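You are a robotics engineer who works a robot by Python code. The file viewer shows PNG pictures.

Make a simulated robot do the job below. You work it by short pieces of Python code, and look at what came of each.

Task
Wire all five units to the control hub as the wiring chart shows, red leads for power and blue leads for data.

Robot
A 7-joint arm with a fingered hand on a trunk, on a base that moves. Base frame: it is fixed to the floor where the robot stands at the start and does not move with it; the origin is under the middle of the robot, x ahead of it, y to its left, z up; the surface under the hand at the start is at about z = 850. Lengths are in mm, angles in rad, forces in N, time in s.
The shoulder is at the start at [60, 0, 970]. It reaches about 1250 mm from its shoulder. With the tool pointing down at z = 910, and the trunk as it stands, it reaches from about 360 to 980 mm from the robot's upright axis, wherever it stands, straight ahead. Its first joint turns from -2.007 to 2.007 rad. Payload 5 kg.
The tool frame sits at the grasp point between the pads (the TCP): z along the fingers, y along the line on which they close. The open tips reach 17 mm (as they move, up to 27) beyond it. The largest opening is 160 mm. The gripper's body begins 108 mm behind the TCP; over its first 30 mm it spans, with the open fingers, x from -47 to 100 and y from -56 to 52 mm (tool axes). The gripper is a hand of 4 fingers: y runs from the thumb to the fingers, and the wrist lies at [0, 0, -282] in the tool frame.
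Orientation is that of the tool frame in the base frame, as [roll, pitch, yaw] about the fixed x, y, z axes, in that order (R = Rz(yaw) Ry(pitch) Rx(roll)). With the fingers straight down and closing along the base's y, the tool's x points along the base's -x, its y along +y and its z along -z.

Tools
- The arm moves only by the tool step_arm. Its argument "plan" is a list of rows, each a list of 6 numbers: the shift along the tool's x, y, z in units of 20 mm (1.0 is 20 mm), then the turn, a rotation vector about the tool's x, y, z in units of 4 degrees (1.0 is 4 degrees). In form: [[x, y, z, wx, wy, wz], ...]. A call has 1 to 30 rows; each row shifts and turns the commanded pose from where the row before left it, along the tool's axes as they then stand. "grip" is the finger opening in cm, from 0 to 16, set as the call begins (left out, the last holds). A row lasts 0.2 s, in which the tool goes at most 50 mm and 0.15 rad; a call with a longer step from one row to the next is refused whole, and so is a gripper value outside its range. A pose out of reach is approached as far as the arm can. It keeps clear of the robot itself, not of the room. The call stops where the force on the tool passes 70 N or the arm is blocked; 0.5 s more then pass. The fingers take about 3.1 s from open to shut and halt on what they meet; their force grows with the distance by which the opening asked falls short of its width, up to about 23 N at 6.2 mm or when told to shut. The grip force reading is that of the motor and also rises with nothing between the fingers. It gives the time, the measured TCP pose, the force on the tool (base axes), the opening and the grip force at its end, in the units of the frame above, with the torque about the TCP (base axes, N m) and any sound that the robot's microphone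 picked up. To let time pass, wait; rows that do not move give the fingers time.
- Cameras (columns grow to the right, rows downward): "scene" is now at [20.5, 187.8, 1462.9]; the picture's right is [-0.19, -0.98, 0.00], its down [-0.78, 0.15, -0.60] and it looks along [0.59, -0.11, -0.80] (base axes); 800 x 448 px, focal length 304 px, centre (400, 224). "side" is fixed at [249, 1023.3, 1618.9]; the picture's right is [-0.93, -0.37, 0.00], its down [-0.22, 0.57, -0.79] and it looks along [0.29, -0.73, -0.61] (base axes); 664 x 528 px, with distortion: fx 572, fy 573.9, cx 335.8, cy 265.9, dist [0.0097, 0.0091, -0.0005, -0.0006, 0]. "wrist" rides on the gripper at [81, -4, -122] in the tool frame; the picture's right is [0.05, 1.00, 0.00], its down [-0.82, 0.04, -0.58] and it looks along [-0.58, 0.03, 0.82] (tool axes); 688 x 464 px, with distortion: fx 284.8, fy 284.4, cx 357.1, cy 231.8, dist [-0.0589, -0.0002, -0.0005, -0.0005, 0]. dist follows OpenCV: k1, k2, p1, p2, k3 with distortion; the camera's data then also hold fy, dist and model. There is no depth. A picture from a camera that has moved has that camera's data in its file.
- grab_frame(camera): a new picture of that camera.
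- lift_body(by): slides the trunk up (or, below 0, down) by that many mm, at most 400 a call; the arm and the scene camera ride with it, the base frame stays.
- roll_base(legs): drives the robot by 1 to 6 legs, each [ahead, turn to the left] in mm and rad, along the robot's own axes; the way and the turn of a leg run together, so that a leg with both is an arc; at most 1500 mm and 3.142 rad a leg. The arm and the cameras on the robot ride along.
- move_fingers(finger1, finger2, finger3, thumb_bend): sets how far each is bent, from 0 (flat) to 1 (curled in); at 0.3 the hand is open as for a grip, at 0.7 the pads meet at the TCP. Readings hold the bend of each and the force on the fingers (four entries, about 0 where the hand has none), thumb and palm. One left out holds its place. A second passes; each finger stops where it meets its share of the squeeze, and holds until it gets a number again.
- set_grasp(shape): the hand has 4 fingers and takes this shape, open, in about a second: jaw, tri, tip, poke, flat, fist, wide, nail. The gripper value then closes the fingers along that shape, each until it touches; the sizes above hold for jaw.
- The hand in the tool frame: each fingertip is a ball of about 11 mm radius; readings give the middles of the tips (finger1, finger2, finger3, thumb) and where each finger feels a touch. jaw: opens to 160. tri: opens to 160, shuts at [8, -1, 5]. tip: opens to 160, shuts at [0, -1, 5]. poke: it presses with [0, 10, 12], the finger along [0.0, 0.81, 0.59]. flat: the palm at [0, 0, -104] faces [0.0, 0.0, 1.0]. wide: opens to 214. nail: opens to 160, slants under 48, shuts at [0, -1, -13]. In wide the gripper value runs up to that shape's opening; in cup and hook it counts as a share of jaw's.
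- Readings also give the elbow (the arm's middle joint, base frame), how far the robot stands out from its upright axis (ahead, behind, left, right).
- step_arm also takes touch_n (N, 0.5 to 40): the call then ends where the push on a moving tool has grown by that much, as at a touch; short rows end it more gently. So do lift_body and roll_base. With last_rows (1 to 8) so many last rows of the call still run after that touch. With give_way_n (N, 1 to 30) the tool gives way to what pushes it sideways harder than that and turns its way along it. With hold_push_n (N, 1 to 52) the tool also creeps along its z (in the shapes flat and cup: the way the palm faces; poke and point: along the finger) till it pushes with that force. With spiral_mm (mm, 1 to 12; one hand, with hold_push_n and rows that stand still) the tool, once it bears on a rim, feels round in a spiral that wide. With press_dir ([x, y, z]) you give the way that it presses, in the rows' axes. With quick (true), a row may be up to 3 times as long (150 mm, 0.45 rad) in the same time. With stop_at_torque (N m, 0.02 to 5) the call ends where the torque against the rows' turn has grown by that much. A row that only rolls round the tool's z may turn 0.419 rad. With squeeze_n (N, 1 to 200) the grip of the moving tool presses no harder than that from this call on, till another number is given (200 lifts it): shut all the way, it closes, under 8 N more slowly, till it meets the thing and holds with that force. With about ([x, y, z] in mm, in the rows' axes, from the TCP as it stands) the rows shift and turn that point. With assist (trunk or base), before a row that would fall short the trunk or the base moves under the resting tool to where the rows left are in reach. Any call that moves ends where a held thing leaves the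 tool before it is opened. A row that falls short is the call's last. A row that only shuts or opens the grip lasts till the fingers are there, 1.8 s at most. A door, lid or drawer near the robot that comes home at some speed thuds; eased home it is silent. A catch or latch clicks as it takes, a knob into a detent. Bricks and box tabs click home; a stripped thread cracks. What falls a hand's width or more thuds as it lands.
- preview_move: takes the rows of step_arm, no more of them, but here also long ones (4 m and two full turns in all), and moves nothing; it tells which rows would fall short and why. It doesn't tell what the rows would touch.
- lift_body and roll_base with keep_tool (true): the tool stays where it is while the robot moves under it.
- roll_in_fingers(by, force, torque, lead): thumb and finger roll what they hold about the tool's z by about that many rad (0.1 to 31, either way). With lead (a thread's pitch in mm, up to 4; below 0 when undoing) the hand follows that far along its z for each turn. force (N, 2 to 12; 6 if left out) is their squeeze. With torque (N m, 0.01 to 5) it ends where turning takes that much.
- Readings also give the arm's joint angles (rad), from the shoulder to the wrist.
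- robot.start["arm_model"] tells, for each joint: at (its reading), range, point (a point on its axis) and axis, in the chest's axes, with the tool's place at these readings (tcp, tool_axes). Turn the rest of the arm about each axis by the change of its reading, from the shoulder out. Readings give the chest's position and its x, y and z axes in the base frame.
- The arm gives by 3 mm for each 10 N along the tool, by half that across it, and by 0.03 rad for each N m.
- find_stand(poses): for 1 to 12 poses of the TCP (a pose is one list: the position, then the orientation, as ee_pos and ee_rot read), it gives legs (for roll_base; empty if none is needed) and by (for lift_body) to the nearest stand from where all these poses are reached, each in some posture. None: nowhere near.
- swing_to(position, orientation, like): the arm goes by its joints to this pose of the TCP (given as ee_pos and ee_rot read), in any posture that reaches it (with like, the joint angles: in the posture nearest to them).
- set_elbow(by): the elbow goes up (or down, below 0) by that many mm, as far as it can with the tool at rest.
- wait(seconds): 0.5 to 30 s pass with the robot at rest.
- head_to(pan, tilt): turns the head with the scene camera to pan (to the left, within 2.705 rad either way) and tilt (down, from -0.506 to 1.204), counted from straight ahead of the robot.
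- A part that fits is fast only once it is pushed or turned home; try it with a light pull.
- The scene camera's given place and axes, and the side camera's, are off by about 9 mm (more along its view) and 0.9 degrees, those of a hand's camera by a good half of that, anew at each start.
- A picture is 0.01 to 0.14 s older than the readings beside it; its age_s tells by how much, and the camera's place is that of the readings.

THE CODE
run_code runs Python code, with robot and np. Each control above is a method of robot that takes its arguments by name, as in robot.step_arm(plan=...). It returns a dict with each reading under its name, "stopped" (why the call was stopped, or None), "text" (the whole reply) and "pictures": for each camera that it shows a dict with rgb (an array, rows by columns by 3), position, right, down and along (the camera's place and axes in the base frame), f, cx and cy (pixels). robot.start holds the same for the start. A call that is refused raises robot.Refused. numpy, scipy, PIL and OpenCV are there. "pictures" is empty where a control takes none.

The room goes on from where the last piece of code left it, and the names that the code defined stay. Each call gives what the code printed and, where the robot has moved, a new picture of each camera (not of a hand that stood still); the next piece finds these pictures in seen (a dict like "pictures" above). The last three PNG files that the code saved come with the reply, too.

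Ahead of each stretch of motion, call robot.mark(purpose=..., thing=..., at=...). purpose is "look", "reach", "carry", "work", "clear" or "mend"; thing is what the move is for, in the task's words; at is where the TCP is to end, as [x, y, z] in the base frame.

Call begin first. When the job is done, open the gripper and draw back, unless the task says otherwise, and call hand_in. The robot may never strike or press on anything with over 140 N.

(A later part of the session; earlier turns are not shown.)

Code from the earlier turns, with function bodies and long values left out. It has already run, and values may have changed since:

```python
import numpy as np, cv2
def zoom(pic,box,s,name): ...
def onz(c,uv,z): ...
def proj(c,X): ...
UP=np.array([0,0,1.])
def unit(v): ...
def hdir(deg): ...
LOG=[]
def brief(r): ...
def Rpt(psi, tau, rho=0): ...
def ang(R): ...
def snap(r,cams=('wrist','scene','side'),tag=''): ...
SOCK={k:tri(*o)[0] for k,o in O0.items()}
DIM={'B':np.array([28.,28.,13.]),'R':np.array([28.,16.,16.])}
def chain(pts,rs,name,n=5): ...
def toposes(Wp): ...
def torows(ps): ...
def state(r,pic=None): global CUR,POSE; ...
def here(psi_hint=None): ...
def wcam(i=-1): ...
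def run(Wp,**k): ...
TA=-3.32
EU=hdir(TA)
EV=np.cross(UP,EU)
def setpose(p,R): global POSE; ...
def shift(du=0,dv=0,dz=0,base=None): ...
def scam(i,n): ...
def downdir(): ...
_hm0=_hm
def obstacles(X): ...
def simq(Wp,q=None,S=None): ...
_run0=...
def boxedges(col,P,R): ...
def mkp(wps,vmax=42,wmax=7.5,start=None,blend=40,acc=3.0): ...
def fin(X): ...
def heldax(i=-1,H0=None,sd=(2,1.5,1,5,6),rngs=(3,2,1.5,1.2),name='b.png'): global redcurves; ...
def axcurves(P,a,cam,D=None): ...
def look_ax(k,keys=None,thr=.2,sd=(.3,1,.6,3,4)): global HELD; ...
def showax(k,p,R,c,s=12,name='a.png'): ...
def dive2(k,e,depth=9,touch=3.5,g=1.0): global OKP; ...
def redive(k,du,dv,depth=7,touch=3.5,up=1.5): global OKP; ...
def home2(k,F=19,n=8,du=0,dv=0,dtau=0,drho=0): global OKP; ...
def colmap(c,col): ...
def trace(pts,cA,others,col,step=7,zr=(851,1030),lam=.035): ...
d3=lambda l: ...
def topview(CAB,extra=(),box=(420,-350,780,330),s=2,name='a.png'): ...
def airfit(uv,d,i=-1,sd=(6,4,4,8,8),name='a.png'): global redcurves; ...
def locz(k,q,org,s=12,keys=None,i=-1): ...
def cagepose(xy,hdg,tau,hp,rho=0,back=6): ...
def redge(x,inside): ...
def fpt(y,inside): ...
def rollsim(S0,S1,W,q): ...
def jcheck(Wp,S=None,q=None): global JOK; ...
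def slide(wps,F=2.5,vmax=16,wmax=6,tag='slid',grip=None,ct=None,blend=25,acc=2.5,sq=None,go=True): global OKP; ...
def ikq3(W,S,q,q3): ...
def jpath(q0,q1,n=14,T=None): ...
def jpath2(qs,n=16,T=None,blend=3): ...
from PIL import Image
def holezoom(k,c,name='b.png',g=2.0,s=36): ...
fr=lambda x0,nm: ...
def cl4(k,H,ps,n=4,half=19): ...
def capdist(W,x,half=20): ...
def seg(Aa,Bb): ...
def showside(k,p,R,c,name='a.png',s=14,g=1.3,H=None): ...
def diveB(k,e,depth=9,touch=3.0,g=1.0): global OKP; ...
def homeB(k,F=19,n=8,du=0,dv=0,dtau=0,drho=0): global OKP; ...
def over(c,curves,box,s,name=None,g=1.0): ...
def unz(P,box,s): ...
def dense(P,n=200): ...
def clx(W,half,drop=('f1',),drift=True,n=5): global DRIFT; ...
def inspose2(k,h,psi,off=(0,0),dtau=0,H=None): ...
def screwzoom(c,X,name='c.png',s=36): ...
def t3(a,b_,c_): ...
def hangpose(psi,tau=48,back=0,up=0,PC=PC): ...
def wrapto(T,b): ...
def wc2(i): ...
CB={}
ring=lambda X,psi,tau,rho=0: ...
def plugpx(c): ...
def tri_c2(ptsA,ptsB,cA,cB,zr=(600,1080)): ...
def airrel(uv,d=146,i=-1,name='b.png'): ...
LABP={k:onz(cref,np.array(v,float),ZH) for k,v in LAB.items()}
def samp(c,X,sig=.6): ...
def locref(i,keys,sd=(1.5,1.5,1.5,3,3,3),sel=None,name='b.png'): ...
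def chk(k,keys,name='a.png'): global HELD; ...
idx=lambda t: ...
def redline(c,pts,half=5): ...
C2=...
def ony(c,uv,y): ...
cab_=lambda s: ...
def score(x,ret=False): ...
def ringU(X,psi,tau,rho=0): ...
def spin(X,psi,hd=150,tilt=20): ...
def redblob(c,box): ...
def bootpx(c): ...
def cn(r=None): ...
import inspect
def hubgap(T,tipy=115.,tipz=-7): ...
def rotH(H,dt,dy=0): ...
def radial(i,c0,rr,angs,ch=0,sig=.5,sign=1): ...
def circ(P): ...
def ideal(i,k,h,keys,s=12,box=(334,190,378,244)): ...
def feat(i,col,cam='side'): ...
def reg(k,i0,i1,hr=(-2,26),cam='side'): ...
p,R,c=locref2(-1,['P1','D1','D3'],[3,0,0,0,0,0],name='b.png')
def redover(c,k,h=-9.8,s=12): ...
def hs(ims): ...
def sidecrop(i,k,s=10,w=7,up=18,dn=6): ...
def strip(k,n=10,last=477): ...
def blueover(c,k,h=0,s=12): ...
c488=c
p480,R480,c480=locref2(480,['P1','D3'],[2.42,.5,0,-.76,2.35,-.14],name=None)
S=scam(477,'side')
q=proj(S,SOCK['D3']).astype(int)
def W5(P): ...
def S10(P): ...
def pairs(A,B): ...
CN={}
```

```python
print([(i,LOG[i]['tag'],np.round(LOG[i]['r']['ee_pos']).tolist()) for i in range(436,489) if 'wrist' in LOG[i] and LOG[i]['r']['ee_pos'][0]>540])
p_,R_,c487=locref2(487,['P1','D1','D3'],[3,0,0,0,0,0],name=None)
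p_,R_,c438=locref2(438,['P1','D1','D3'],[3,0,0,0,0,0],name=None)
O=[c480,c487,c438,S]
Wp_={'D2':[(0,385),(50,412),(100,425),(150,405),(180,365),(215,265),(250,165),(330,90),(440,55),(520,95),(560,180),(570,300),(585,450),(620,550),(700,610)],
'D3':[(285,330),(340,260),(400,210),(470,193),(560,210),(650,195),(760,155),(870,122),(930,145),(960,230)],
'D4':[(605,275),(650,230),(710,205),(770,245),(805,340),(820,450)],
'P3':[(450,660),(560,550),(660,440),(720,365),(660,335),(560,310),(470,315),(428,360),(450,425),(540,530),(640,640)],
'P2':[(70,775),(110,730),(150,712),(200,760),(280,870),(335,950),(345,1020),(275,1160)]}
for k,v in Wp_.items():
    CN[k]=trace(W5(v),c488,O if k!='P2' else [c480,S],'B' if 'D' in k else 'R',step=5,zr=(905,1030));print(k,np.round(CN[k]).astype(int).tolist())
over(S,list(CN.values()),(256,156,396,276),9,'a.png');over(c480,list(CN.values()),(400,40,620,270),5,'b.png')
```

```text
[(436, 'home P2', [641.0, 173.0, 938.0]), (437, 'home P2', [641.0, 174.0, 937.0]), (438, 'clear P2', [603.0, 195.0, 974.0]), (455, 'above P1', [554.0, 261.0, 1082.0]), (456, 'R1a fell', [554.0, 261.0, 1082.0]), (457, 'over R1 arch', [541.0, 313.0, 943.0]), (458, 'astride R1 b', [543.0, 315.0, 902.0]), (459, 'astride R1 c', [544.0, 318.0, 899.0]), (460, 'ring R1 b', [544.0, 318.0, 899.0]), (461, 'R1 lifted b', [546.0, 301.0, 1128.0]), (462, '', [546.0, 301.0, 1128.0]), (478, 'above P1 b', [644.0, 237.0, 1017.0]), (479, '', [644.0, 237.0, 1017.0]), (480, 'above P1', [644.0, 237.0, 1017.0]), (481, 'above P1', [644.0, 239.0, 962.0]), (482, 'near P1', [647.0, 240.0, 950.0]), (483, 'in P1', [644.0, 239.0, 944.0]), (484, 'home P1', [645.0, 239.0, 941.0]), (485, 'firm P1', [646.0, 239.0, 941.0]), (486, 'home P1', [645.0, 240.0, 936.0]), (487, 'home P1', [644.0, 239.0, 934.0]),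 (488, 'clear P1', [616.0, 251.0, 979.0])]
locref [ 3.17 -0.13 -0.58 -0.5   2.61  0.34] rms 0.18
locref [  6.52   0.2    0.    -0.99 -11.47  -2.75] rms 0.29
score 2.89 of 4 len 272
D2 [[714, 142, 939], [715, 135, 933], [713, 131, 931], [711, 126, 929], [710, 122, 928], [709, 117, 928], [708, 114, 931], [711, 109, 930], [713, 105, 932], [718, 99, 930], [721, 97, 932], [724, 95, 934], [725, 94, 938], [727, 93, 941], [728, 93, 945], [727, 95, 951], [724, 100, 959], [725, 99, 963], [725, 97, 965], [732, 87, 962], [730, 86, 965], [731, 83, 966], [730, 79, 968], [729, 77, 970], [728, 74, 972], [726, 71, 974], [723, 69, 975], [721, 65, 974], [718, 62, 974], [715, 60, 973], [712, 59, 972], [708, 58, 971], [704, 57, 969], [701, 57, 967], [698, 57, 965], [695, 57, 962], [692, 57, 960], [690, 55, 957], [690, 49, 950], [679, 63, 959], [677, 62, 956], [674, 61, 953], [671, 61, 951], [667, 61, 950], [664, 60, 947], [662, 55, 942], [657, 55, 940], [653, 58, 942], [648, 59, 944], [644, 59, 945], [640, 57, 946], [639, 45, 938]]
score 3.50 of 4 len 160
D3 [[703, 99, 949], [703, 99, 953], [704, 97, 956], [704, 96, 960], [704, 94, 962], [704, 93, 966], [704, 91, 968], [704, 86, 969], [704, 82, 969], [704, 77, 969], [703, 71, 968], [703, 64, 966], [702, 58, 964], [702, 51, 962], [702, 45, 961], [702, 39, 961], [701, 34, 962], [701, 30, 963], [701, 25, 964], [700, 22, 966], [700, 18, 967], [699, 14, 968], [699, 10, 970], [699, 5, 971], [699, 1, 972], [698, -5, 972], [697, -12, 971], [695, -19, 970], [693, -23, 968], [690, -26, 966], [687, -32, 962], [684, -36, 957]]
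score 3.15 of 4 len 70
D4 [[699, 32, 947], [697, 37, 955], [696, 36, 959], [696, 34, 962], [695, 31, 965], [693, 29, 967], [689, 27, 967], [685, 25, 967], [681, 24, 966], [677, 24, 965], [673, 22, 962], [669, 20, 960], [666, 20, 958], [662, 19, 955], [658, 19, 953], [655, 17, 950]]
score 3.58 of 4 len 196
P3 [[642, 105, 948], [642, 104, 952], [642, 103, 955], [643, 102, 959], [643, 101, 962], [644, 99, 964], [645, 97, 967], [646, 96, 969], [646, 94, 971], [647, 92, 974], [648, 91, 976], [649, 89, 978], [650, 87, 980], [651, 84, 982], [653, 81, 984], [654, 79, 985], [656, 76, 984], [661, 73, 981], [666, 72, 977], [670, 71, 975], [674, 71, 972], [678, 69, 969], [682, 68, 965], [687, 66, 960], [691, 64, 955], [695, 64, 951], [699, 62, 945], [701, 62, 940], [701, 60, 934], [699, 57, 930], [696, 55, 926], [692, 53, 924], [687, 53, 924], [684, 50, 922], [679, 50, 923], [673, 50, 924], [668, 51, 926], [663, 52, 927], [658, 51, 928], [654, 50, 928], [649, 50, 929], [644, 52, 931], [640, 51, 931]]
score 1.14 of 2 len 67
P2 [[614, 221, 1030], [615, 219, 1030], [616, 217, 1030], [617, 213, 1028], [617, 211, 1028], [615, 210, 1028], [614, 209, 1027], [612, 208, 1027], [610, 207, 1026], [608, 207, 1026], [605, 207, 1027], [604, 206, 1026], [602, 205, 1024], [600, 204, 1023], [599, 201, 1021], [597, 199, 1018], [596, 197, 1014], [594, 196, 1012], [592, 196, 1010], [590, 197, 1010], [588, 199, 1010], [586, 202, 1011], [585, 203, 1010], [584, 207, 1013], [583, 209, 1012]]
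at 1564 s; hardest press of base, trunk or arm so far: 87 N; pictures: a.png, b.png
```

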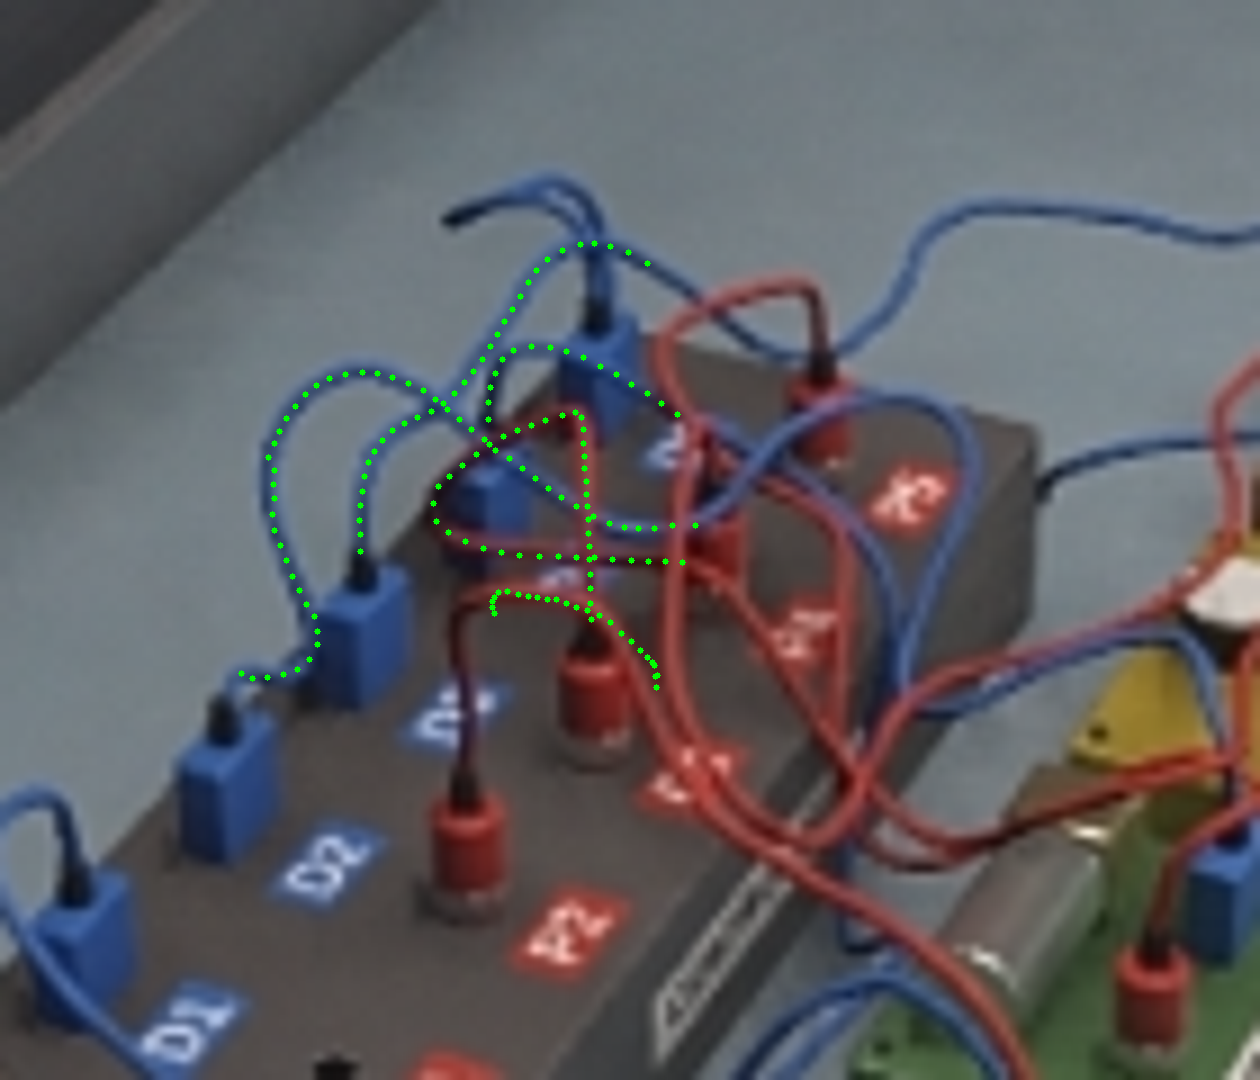

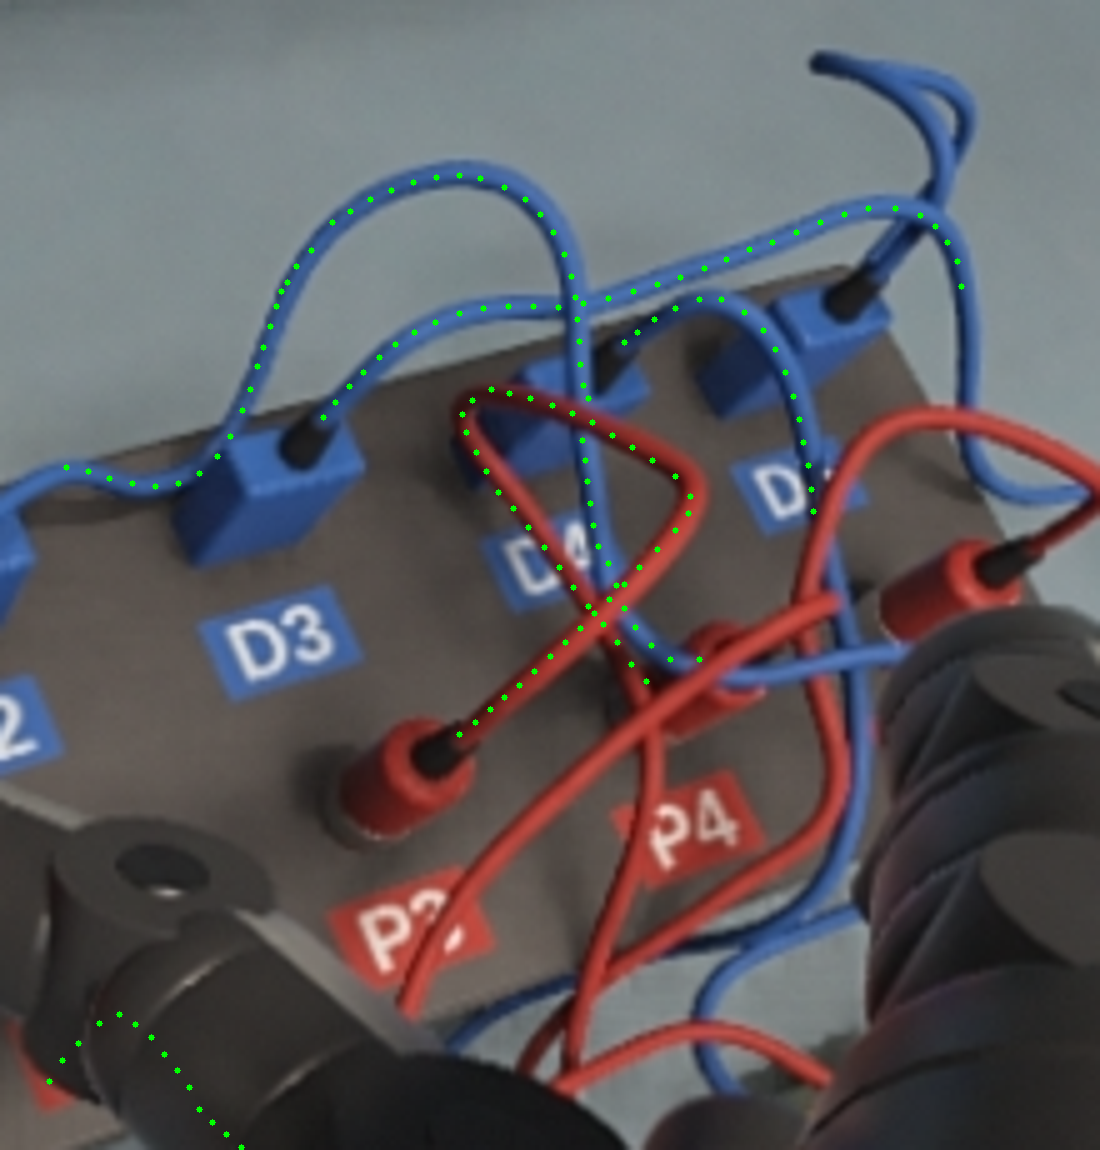

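```python
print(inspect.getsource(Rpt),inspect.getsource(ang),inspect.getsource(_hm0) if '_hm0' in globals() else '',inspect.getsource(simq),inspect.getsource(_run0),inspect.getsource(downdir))
F1=np.array(CUR['fingertips'][0]);print(CUR['fingertips'])
FD=unit(np.array([0,87.,91]))
def pokeR(right=12,fwd=5,spin_=0):
    d=unit(-UP-np.tan(np.radians(right))*EV+np.tan(np.radians(fwd))*EU)
    x=hdir(TA-90+spin_);x=unit(x-(x@d)*d)
    return np.array([x,d,np.cross(x,d)]).T@np.array([[1,0,0],FD,np.cross([1,0,0],FD)])
def pokeT(tip,**k):
    R=pokeR(**k);a=ang(R);T=np.r_[tip-R@F1,a];return wrapto(T,here())
tipD3=SOCK['D3']+13.5*EV+(28.8+11)*UP
for sp in(-40,-20,0,20):
    T=pokeT(tipD3+70*UP,spin_=sp);print(sp,T.round(1),np.round(Rpt(*T[3:])-pokeR(spin_=sp),3).max())
    Wp=mkp([here()+[0,0,50,0,0,0],T,T+[0,0,-70,0,0,0]]);Q=jcheck(Wp)
```

```text
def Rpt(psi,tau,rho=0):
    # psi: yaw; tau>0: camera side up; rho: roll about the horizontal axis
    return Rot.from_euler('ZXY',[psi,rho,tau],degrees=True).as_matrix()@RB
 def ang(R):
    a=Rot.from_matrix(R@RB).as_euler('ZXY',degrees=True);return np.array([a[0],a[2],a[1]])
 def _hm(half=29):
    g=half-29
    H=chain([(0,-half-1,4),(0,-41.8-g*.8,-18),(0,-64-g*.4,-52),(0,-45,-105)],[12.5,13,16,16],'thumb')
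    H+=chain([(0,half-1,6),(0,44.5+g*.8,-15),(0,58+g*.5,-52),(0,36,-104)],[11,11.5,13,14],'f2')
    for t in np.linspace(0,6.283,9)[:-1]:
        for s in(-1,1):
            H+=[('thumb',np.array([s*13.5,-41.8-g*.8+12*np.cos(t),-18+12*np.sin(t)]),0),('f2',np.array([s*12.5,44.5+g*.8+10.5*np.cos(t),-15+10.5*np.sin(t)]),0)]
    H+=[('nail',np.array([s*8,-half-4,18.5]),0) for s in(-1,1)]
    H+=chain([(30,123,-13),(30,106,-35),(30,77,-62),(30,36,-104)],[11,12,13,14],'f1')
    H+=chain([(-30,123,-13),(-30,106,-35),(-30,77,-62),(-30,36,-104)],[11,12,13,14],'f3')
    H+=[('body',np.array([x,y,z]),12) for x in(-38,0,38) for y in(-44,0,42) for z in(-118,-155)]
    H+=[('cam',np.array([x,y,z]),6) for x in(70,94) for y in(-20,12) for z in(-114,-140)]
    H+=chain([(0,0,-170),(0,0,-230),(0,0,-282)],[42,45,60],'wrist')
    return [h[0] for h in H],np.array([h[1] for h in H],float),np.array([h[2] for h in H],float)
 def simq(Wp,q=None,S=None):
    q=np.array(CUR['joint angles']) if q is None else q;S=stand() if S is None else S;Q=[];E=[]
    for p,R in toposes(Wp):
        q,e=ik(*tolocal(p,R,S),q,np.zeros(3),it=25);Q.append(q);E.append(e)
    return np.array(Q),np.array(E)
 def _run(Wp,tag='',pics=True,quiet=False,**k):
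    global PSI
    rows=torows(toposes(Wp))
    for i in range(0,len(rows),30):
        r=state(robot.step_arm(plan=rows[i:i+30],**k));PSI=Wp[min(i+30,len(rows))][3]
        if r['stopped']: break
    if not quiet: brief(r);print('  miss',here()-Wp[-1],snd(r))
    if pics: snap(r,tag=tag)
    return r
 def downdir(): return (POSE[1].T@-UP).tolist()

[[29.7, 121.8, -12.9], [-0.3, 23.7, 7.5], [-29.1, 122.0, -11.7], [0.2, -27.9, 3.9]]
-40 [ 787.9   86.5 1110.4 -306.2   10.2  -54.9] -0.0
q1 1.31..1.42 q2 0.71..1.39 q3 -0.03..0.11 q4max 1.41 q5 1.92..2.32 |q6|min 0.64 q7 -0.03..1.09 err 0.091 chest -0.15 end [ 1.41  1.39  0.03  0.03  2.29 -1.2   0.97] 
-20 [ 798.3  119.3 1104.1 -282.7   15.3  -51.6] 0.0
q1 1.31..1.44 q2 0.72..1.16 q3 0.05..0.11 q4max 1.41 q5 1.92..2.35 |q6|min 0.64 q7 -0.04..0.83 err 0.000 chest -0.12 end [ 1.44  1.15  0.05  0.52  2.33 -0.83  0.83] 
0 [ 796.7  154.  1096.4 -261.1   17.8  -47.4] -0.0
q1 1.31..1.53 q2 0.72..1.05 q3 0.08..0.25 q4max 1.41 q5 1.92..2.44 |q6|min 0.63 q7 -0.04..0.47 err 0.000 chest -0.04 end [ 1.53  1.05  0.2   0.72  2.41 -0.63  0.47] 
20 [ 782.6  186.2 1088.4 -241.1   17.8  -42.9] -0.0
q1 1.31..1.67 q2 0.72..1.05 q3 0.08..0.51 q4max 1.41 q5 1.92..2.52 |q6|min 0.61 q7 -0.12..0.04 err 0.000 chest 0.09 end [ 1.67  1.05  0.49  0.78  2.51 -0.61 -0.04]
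at 1564 s; hardest press of base, trunk or arm so far: 87 N; pictures: none, as the robot has not moved
```

```python
def pokemodel(f3straight=False):
    H=chain([(0,-28,4),(0,-41,-18),(0,-64,-52),(0,-45,-105)],[12.5,15,16,16],'thumb')
    H+=chain([(0,24,7),(0,42,-15),(0,57,-52),(0,36,-104)],[12,14,14,14],'f2')
    H+=chain([(30,122,-13),(30,106,-35),(30,77,-62),(30,36,-104)],[11,13,13,14],'f1')
    H+=chain([(-30,122,-13),(-30,106,-35),(-30,77,-62),(-30,36,-104)] if f3straight else [(-30,24,7),(-30,42,-15),(-30,57,-52),(-30,36,-104)],[12,14,14,14],'f3')
    H+=[('body',np.array([x,y,z]),12) for x in(-38,0,38) for y in(-44,0,42) for z in(-118,-155)]
    H+=[('cam',np.array([x,y,z]),6) for x in(70,94) for y in(-20,12) for z in(-114,-140)]
    H+=chain([(0,0,-170),(0,0,-230),(0,0,-282)],[42,45,60],'wrist')
    return [h[0] for h in H],np.array([h[1] for h in H],float),np.array([h[2] for h in H],float)
CN['P2']=np.array([[644.7,171,950],[645,171,975],[640,172,995],[620,175,1003],[600,180,998],[580,190,985],[560,203,973],[540,214,967]])
def pokecl(Wp,f3s=False,n=6,cab=None):
    N,Pn,Rs=pokemodel(f3s);best={};cab=cab or {**{'c'+k:v for k,v in CN.items()},**CB,'C2':C2}
    for i,(p_,R_) in enumerate(toposes(Wp)):
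        X=p_+Pn@R_.T;o=dict(obstacles(X))
        for k,v in cab.items(): o['cable '+k]=np.linalg.norm(X[:,None]-np.asarray(v)[None],axis=2).min(1)-2
        for k,d in o.items():
            d=d-Rs;j=d.argmin()
            if k not in best or d[j]<best[k][0]: best[k]=(round(float(d[j]),1),N[j],i)
    print(sorted([(v[0],k,v[1],v[2]) for k,v in best.items()])[:n])
print(list(obstacles(np.zeros((1,3))).keys()));print(np.round(C2).astype(int).tolist())
Tp=pokeT(tipD3,spin_=5,fwd=3);pokecl(np.array([Tp]),n=8)
Th=Tp+[0,0,62,0,0,0]
Wp=mkp([here()+[0,0,75,0,0,0],Th]);pokecl(Wp,True);jcheck(Wp);print(len(Wp))
print([np.round(p_+R_@F1).tolist() for p_,R_ in toposes(Wp)])
for off,sp,rt in [(90,0,14),(90,-30,14),(90,-60,14),(90,30,14)]:
    tip=SOCK['gP']+13.5*hdir(TA+off)+(29+9)*UP;Tg=pokeT(tip,spin_=sp,right=rt,fwd=0);print(sp,Tg.round());pokecl(np.array([Tg]),n=5);jcheck(mkp([Th,Tg+[0,0,100,0,0,0],Tg]))
```

```text
['table', 'hub', 'board', 'wall', 'unit g', 'feat g', 'unit c', 'unit p', 'feat p', 'unit l', 'unit h', 'feat h', 'head', 'lens', 'chart', 'plug P1', 'plug D3', 'plug lD', 'plug pP', 'plug P4', 'plug gD', 'plug D2', 'plug hP', 'plug pD', 'plug gP', 'plug hD', 'plug P5', 'plug cD', 'plug D5', 'plug cP', 'plug D1', 'plug lP', 'plug P3', 'plug P2', 'plug D4']
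[[645, 170, 948], [641, 175, 972], [631, 187, 1000], [616, 185, 1001], [603, 183, 988], [588, 189, 978], [569, 198, 968], [540, 214, 967], [510, 228, 969], [487, 237, 962], [464, 244, 937], [447, 257, 912], [450, 280, 900], [460, 320, 915], [475, 360, 935], [500, 390, 945], [508, 409, 935]]
[(0.8, 'plug D3', 'f1', 0), (3.0, 'cable cD3', 'f1', 0), (8.0, 'cable cD2', 'f1', 0), (29.3, 'hub', 'f1', 0), (30.7, 'plug D2', 'f1', 0), (38.4, 'cable cP3', 'f1', 0), (43.4, 'cable pB', 'f1', 0), (44.2, 'plug P3', 'f1', 0)]
[(1.3, 'cable cP2', 'f3', 9), (12.9, 'cable C2', 'f3', 9), (34.4, 'plug P1', 'f2', 0), (37.6, 'chart', 'thumb', 0), (37.9, 'cable cD3', 'f1', 13), (38.5, 'cable lR', 'f3', 0)]
q1 1.31..1.55 q2 0.69..1.08 q3 0.08..0.32 q4max 1.41 q5 1.92..2.51 |q6|min 0.64 q7 -0.11..0.20 err 0.000 chest -0.02 end [ 1.55  1.08  0.32  0.54  2.51 -0.79  0.2 ] 
14
[[574.0, 137.0, 1015.0], [574.0, 137.0, 1026.0], [574.0, 137.0, 1050.0], [577.0, 134.0, 1084.0], [588.0, 125.0, 1077.0], [600.0, 118.0, 1067.0], [613.0, 113.0, 1057.0], [626.0, 110.0, 1048.0], [640.0, 108.0, 1039.0], [656.0, 108.0, 1031.0], [672.0, 109.0, 1023.0], [688.0, 112.0, 1018.0], [699.0, 114.0, 1014.0], [703.0, 115.0, 1013.0]]
0 [ 608.  464.  991. -260.   19.  -42.]
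[(0.3, 'plug gP', 'f1', 0), (1.5, 'cable C2', 'f1', 0), (15.6, 'feat g', 'f1', 0), (27.5, 'unit g', 'f1', 0), (40.2, 'plug gD', 'f1', 0)]
q1 1.09..1.55 q2 0.75..1.05 q3 0.07..0.33 q4max 1.41 q5 1.92..2.47 |q6|min 0.64 q7 0.04..1.03 err 0.000 chest -0.02 end [ 1.09  0.85  0.07  1.15  2.21 -0.76  1.03] 
-30 [ 606.  411. 1004. -290.   19.  -49.]
[(0.3, 'plug gP', 'f1', 0), (2.1, 'cable C2', 'f1', 0), (15.7, 'feat g', 'f1', 0), (27.5, 'unit g', 'f1', 0), (40.4, 'plug gD', 'f1', 0)]
q1 1.09..1.55 q2 0.75..1.05 q3 -0.05..0.32 q4max 1.41 q5 1.92..2.47 |q6|min 0.64 q7 0.04..1.44 err 0.000 chest -0.02 end [ 1.09  0.98  0.14  0.92  2.05 -1.21  1.44] 
-60 [ 579.  368. 1015. -325.   12.  -55.]
[(0.4, 'plug gP', 'f1', 0), (2.6, 'cable C2', 'f1', 0), (15.7, 'feat g', 'f1', 0), (27.4, 'unit g', 'f1', 0), (40.5, 'plug gD', 'f1', 0)]
q1 1.09..1.55 q2 0.75..1.25 q3 -0.13..0.49 q4max 1.41 q5 1.71..2.47 |q6|min 0.64 q7 0.04..1.67 err 0.000 chest -0.02 end [ 1.15  1.21  0.49  0.52  1.74 -1.74  1.67] 
30 [ 582.  509.  980. -233.   15.  -36.]
[(0.3, 'plug gP', 'f1', 0), (0.9, 'cable C2', 'f1', 0), (15.4, 'feat g', 'f1', 0), (27.5, 'unit g', 'f1', 0), (40.2, 'plug gD', 'f1', 0)]
q1 1.31..1.55 q2 0.75..1.05 q3 0.08..0.43 q4max 1.41 q5 1.92..2.48 |q6|min 0.56 q7 0.04..0.39 err 0.000 chest -0.01 end [ 1.31  0.8   0.36  1.25  2.39 -0.56  0.39]
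at 1564 s; hardest press of base, trunk or arm so far: 87 N; pictures: none, as the robot has not moved
```

```python
Th=Tp+[0,0,58,0,0,0]
Wa=mkp([here()+[0,0,75,0,0,0],Th])
for dz in(15,25,35):
    mid=Wa[8]+[0,0,dz,0,0,0];mid2=Wa[10]+[0,0,dz*.8,0,0,0]
    Wp=mkp([here()+[0,0,85,0,0,0],mid,mid2,Th]);pokecl(Wp,True,4);jcheck(Wp);print(len(Wp))
mid=Wa[8]+[0,0,25,0,0,0];mid2=Wa[10]+[0,0,20,0,0,0]
Wp=mkp([here()+[0,0,85,0,0,0],mid,mid2,Th]);print(robot.preview_move(plan=torows(toposes(Wp)))['text'][:300])
# f3's sweep when it curls at the hover pose
Rh=Rpt(*Th[3:]);sw=np.array([[-30,122,-13],[-30,98,3],[-30,70,12],[-30,45,12],[-30,24,7]]);print(np.round(Th[:3]+sw@Rh.T))
```

```text
[(9.0, 'cable cP2', 'f3', 9), (14.6, 'cable C2', 'f2', 0), (34.4, 'cable cD3', 'f1', 13), (34.4, 'plug P1', 'f2', 0)]
q1 1.31..1.55 q2 0.69..1.08 q3 0.08..0.31 q4max 1.41 q5 1.92..2.51 |q6|min 0.64 q7 -0.12..0.20 err 0.000 chest -0.02 end [ 1.55  1.08  0.31  0.55  2.51 -0.78  0.2 ] 
14
[(12.9, 'cable cP2', 'f2', 0), (14.6, 'cable C2', 'f2', 0), (34.4, 'cable cD3', 'f1', 13), (34.4, 'plug P1', 'f2', 0)]
q1 1.31..1.55 q2 0.69..1.08 q3 0.08..0.31 q4max 1.41 q5 1.92..2.51 |q6|min 0.64 q7 -0.12..0.20 err 0.000 chest -0.02 end [ 1.55  1.08  0.31  0.55  2.51 -0.78  0.2 ] 
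14
[(12.9, 'cable cP2', 'f2', 0), (14.6, 'cable C2', 'f2', 0), (34.4, 'cable cD3', 'f1', 13), (34.4, 'plug P1', 'f2', 0)]
q1 1.31..1.55 q2 0.69..1.08 q3 0.08..0.31 q4max 1.41 q5 1.92..2.51 |q6|min 0.64 q7 -0.12..0.20 err 0.000 chest -0.02 end [ 1.55  1.08  0.31  0.55  2.51 -0.78  0.2 ] 
14
every row is in reach
fingertips at the last pose, as now bent (base frame): [[704.0, 117.0, 1010.0], [785.0, 160.0, 1059.0], [703.0, 175.0, 996.0], [819.0, 169.0, 1097.0]]
[[ 702.  173.  996.]
 [ 730.  175. 1002.]
 [ 756.  178. 1016.]
 [ 773.  183. 1033.]
 [ 784.  187. 1051.]]
at 1564 s; hardest press of base, trunk or arm so far: 87 N; pictures: scene, wrist, side
```

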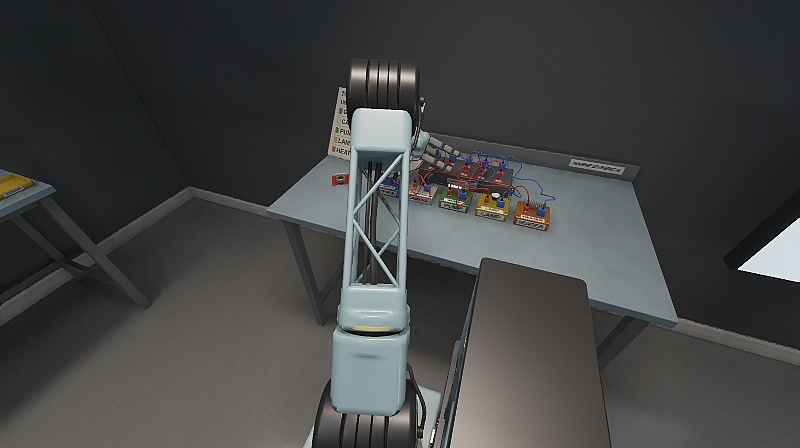

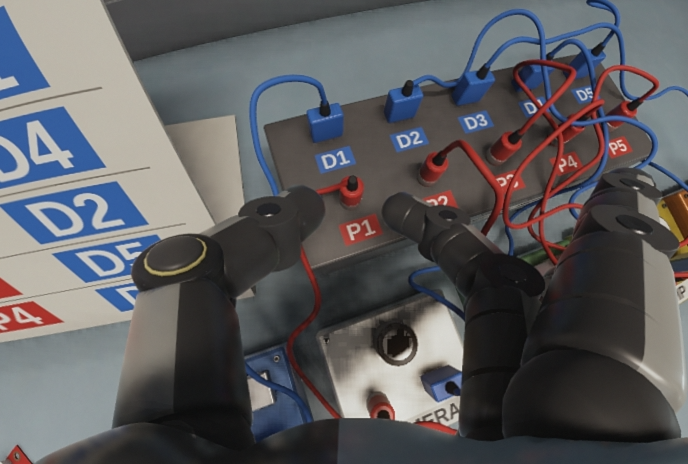

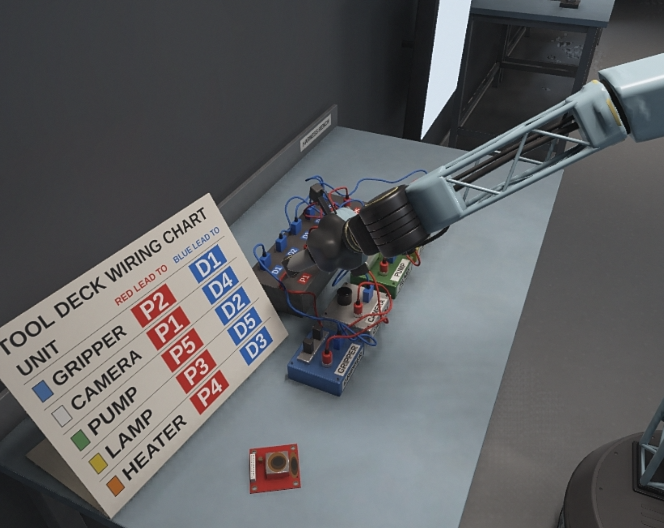

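```python
robot.mark(purpose='mend',thing="heater's blue lead in D3",at=Tp[:3].round().tolist())
OKP=True;r=run(Wp,pics=False)
r=state(robot.move_fingers(finger3=.66));brief(r);print(r['fingertips']);snap(r,tag='over D3')
```

```text
t 1567.6 stop None pos [ 796.6  165.  1079.8] psi/tau/roll [103.5  17.  -44.8] F [-0.7 -0.1 -0.1] open 139.7 gf 0.1
  bend [0.02, 0.63, 0.03, 0.62] ff [0.1, 0.0, 0.1, 0.0, 0.0, 0.1] tips [-0.3, 23.7, 7.5] [0.2, -27.9, 3.9] q [ 1.56  1.07  0.34  0.57  2.48 -0.77  0.22]
  miss [ 0.01  3.66  1.52  0.04 -0.16 -0.53] []
t 1568.9 stop None pos [ 796.5  165.1 1079.6] psi/tau/roll [103.6  17.1 -44.7] F [ 0.07 -0.27 -0.19] open 139.7 gf 0.0
  bend [0.02, 0.63, 0.32, 0.62] ff [0.2, 0.0, 0.0, 0.0, 0.0, 0.0] tips [-0.3, 23.7, 7.5] [0.2, -27.9, 3.9] q [ 1.56  1.07  0.34  0.57  2.48 -0.77  0.22]
[[29.7, 121.8, -12.9], [-0.3, 23.7, 7.5], [-30.2, 84.1, 10.4], [0.2, -27.9, 3.9]]
at 1569 s; hardest press of base, trunk or arm so far: 87 N; pictures: scene, wrist, side
```

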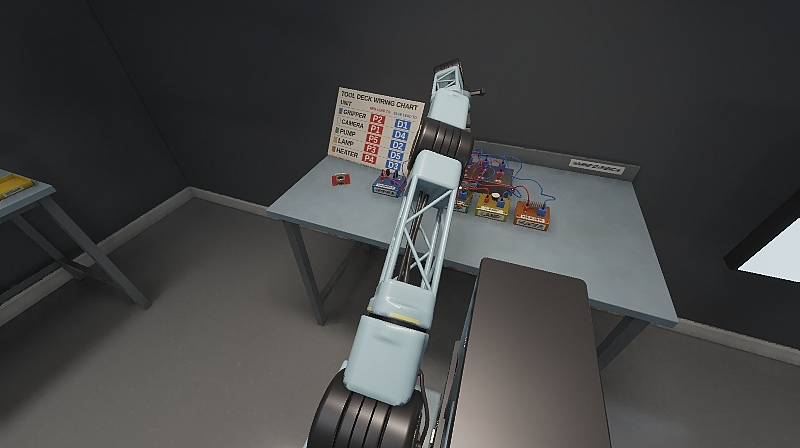

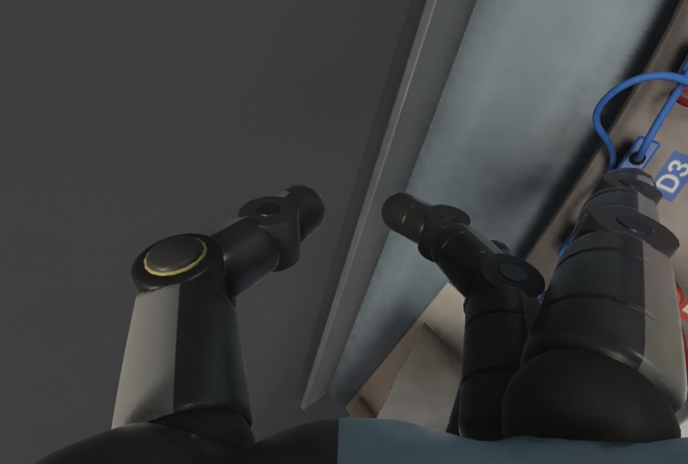

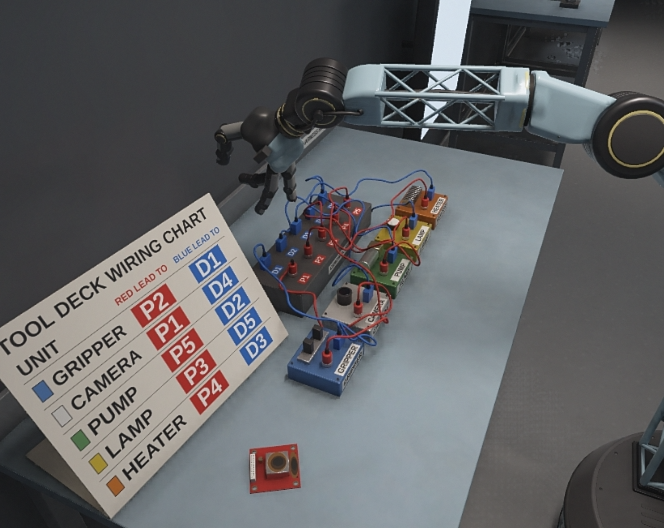

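```python
r=state(robot.move_fingers(finger3=.6));brief(r);print(r['fingertips']);snap(r,tag='over D3')
F1=np.array(r['fingertips'][0])
c=wcam(-1);over(c,[SOCK['D3']+28.8*UP,LABP['D3'],POSE[0]+POSE[1]@F1],(560,60,688,260),6,'a.png')
S=scam(-1,'side');over(S,[SOCK['D3']+28.8*UP,POSE[0]+POSE[1]@F1],(250,170,350,290),9,'b.png',g=1.5)
p,R,c=locref2(-1,['D3'],[2,0,0,0,0,0],name='c.png');t=p+R@F1-SOCK['D3'];print(t@EU,t@EV,t[2]);t=POSE[0]+POSE[1]@F1-SOCK['D3'];print(t@EU,t@EV,t[2])
```

```text
t 1570.3 stop None pos [ 796.4  165.  1079.6] psi/tau/roll [103.6  17.1 -44.7] F [0.13 0.16 0.23] open 139.7 gf 0.0
  bend [0.02, 0.63, 0.48, 0.62] ff [0.1, 0.0, 0.0, 0.0, 0.0, 0.0] tips [-0.3, 23.7, 7.5] [0.2, -27.9, 3.9] q [ 1.56  1.07  0.34  0.57  2.48 -0.77  0.22]
[[29.7, 121.8, -12.9], [-0.3, 23.7, 7.5], [-30.1, 53.1, 14.2], [0.2, -27.9, 3.9]]
locref [-2.06  0.25 -5.4   5.41 -1.19  0.1 ] rms 0.56
-0.7010267712103772 14.664703181231113 103.40280517097437
0.43574268335107824 17.043831686678026 98.22520546163298
at 1570 s; hardest press of base, trunk or arm so far: 87 N; pictures: scene, wrist, side, a.png, b.png, c.png
```

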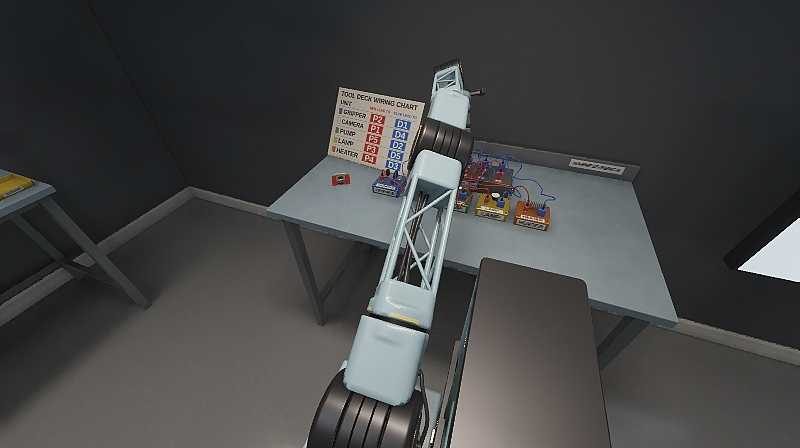

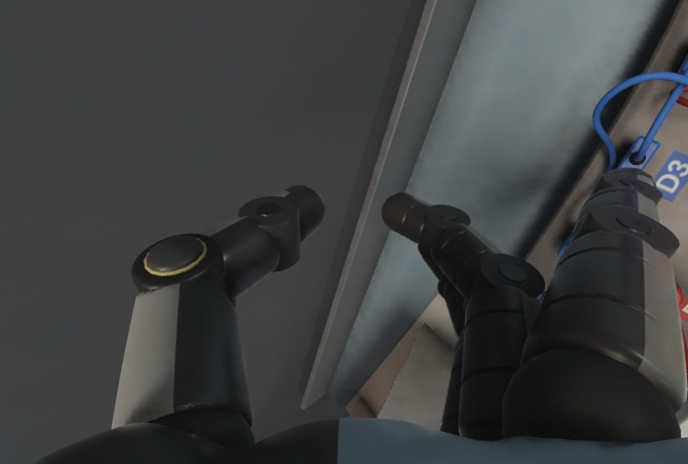

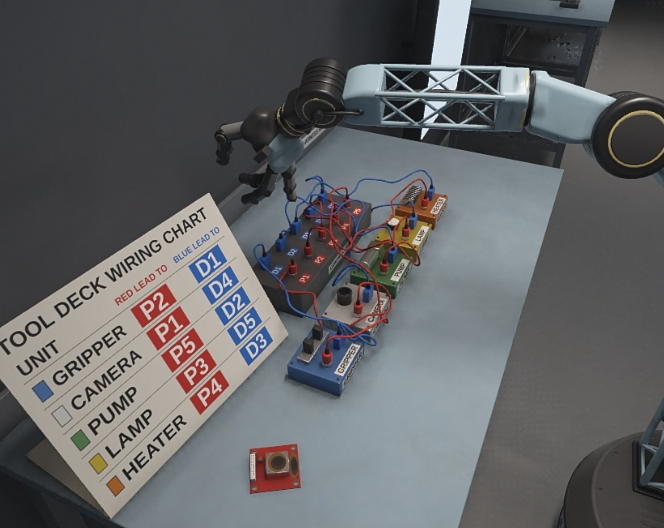

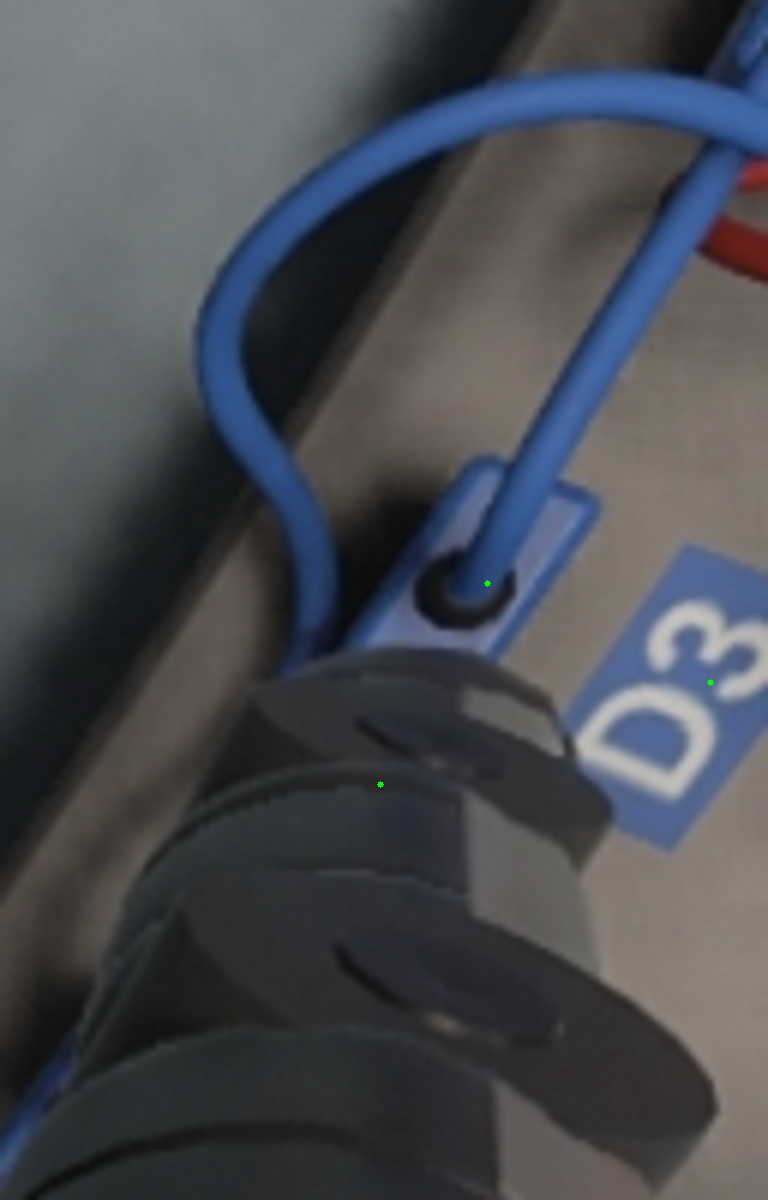

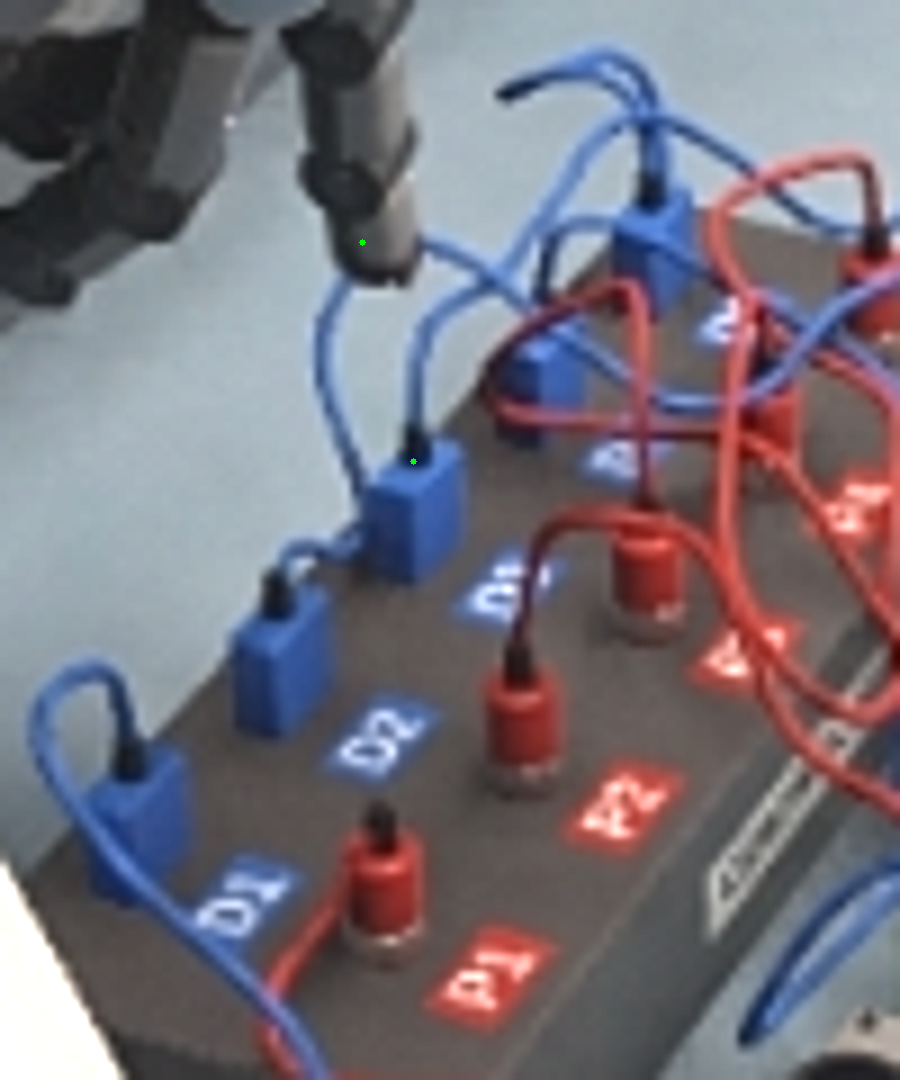

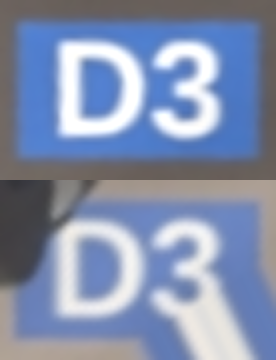

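```python
def tiprel(px,ztop):
    c=wcam(-1);B=onz(c,np.array(px,float),ztop);t=POSE[0]+POSE[1]@F1-B;return np.array([t@EU,t@EV,t[2]])
def bootfind(q0,rr=(5,10),angs=np.arange(20,251,8),ch=2):
    P=radial(len(LOG)-1,q0,rr,angs,ch=ch);c_,r_,s_=circ(P);print('boot',c_.round(2),round(r_,2),round(s_,2));return c_
state(CUR);q=bootfind((560+466/6-.5,60+590/6-.5));e=tiprel(q,SOCK['D3'][2]+28.8);print(e)
b=here();T=shift(1-e[0],13.3-e[1],17-e[2],b);print(T)
Wp=mkp([T],vmax=14,acc=2);pokecl(Wp,n=4);jcheck(Wp)
OKP=True;r=run(Wp,tag='near D3 press')
F1=np.array(r['fingertips'][0]);c=wcam(-1);over(c,[SOCK['D3']+28.8*UP,POSE[0]+POSE[1]@F1],(570,90,688,230),7,'a.png')
over(S:=scam(-1,'side'),[SOCK['D3']+28.8*UP,POSE[0]+POSE[1]@F1],(270,195,325,255),16,'b.png',g=1.5)
```

```text
boot [636.32 158.03] 7.24 0.51
[-1.16 15.45 69.43]
[ 798.71  163.74 1028.13 -256.38   17.1   -44.87]
[(4.8, 'cable cD3', 'f1', 6), (6.9, 'plug D3', 'f1', 6), (11.4, 'cable cD2', 'f1', 6), (31.5, 'plug D2', 'f1', 6)]
q1 1.56..1.56 q2 1.07..1.08 q3 0.30..0.34 q4max 0.66 q5 2.46..2.48 |q6|min 0.68 q7 0.22..0.28 err 0.000 chest -0.01 end [ 1.56  1.08  0.3   0.66  2.46 -0.68  0.28] 
t 1572.0 stop None pos [ 799.9  163.2 1025.1] psi/tau/roll [103.6  17.1 -44.7] F [0.  0.5 0.9] open 139.7 gf 0.1
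  bend [0.02, 0.63, 0.6, 0.62] ff [0.0, 0.0, 0.0, 0.0, 0.1, 0.0] tips [-0.3, 23.7, 7.5] [-0.3, -29.2, 4.1] q [ 1.57  1.08  0.32  0.65  2.44 -0.68  0.28]
  miss [ 0.87 -1.2  -3.7  -0.02 -0.05  0.15] []
at 1572 s; hardest press of base, trunk or arm so far: 87 N; pictures: scene, wrist, side, a.png, b.png
```

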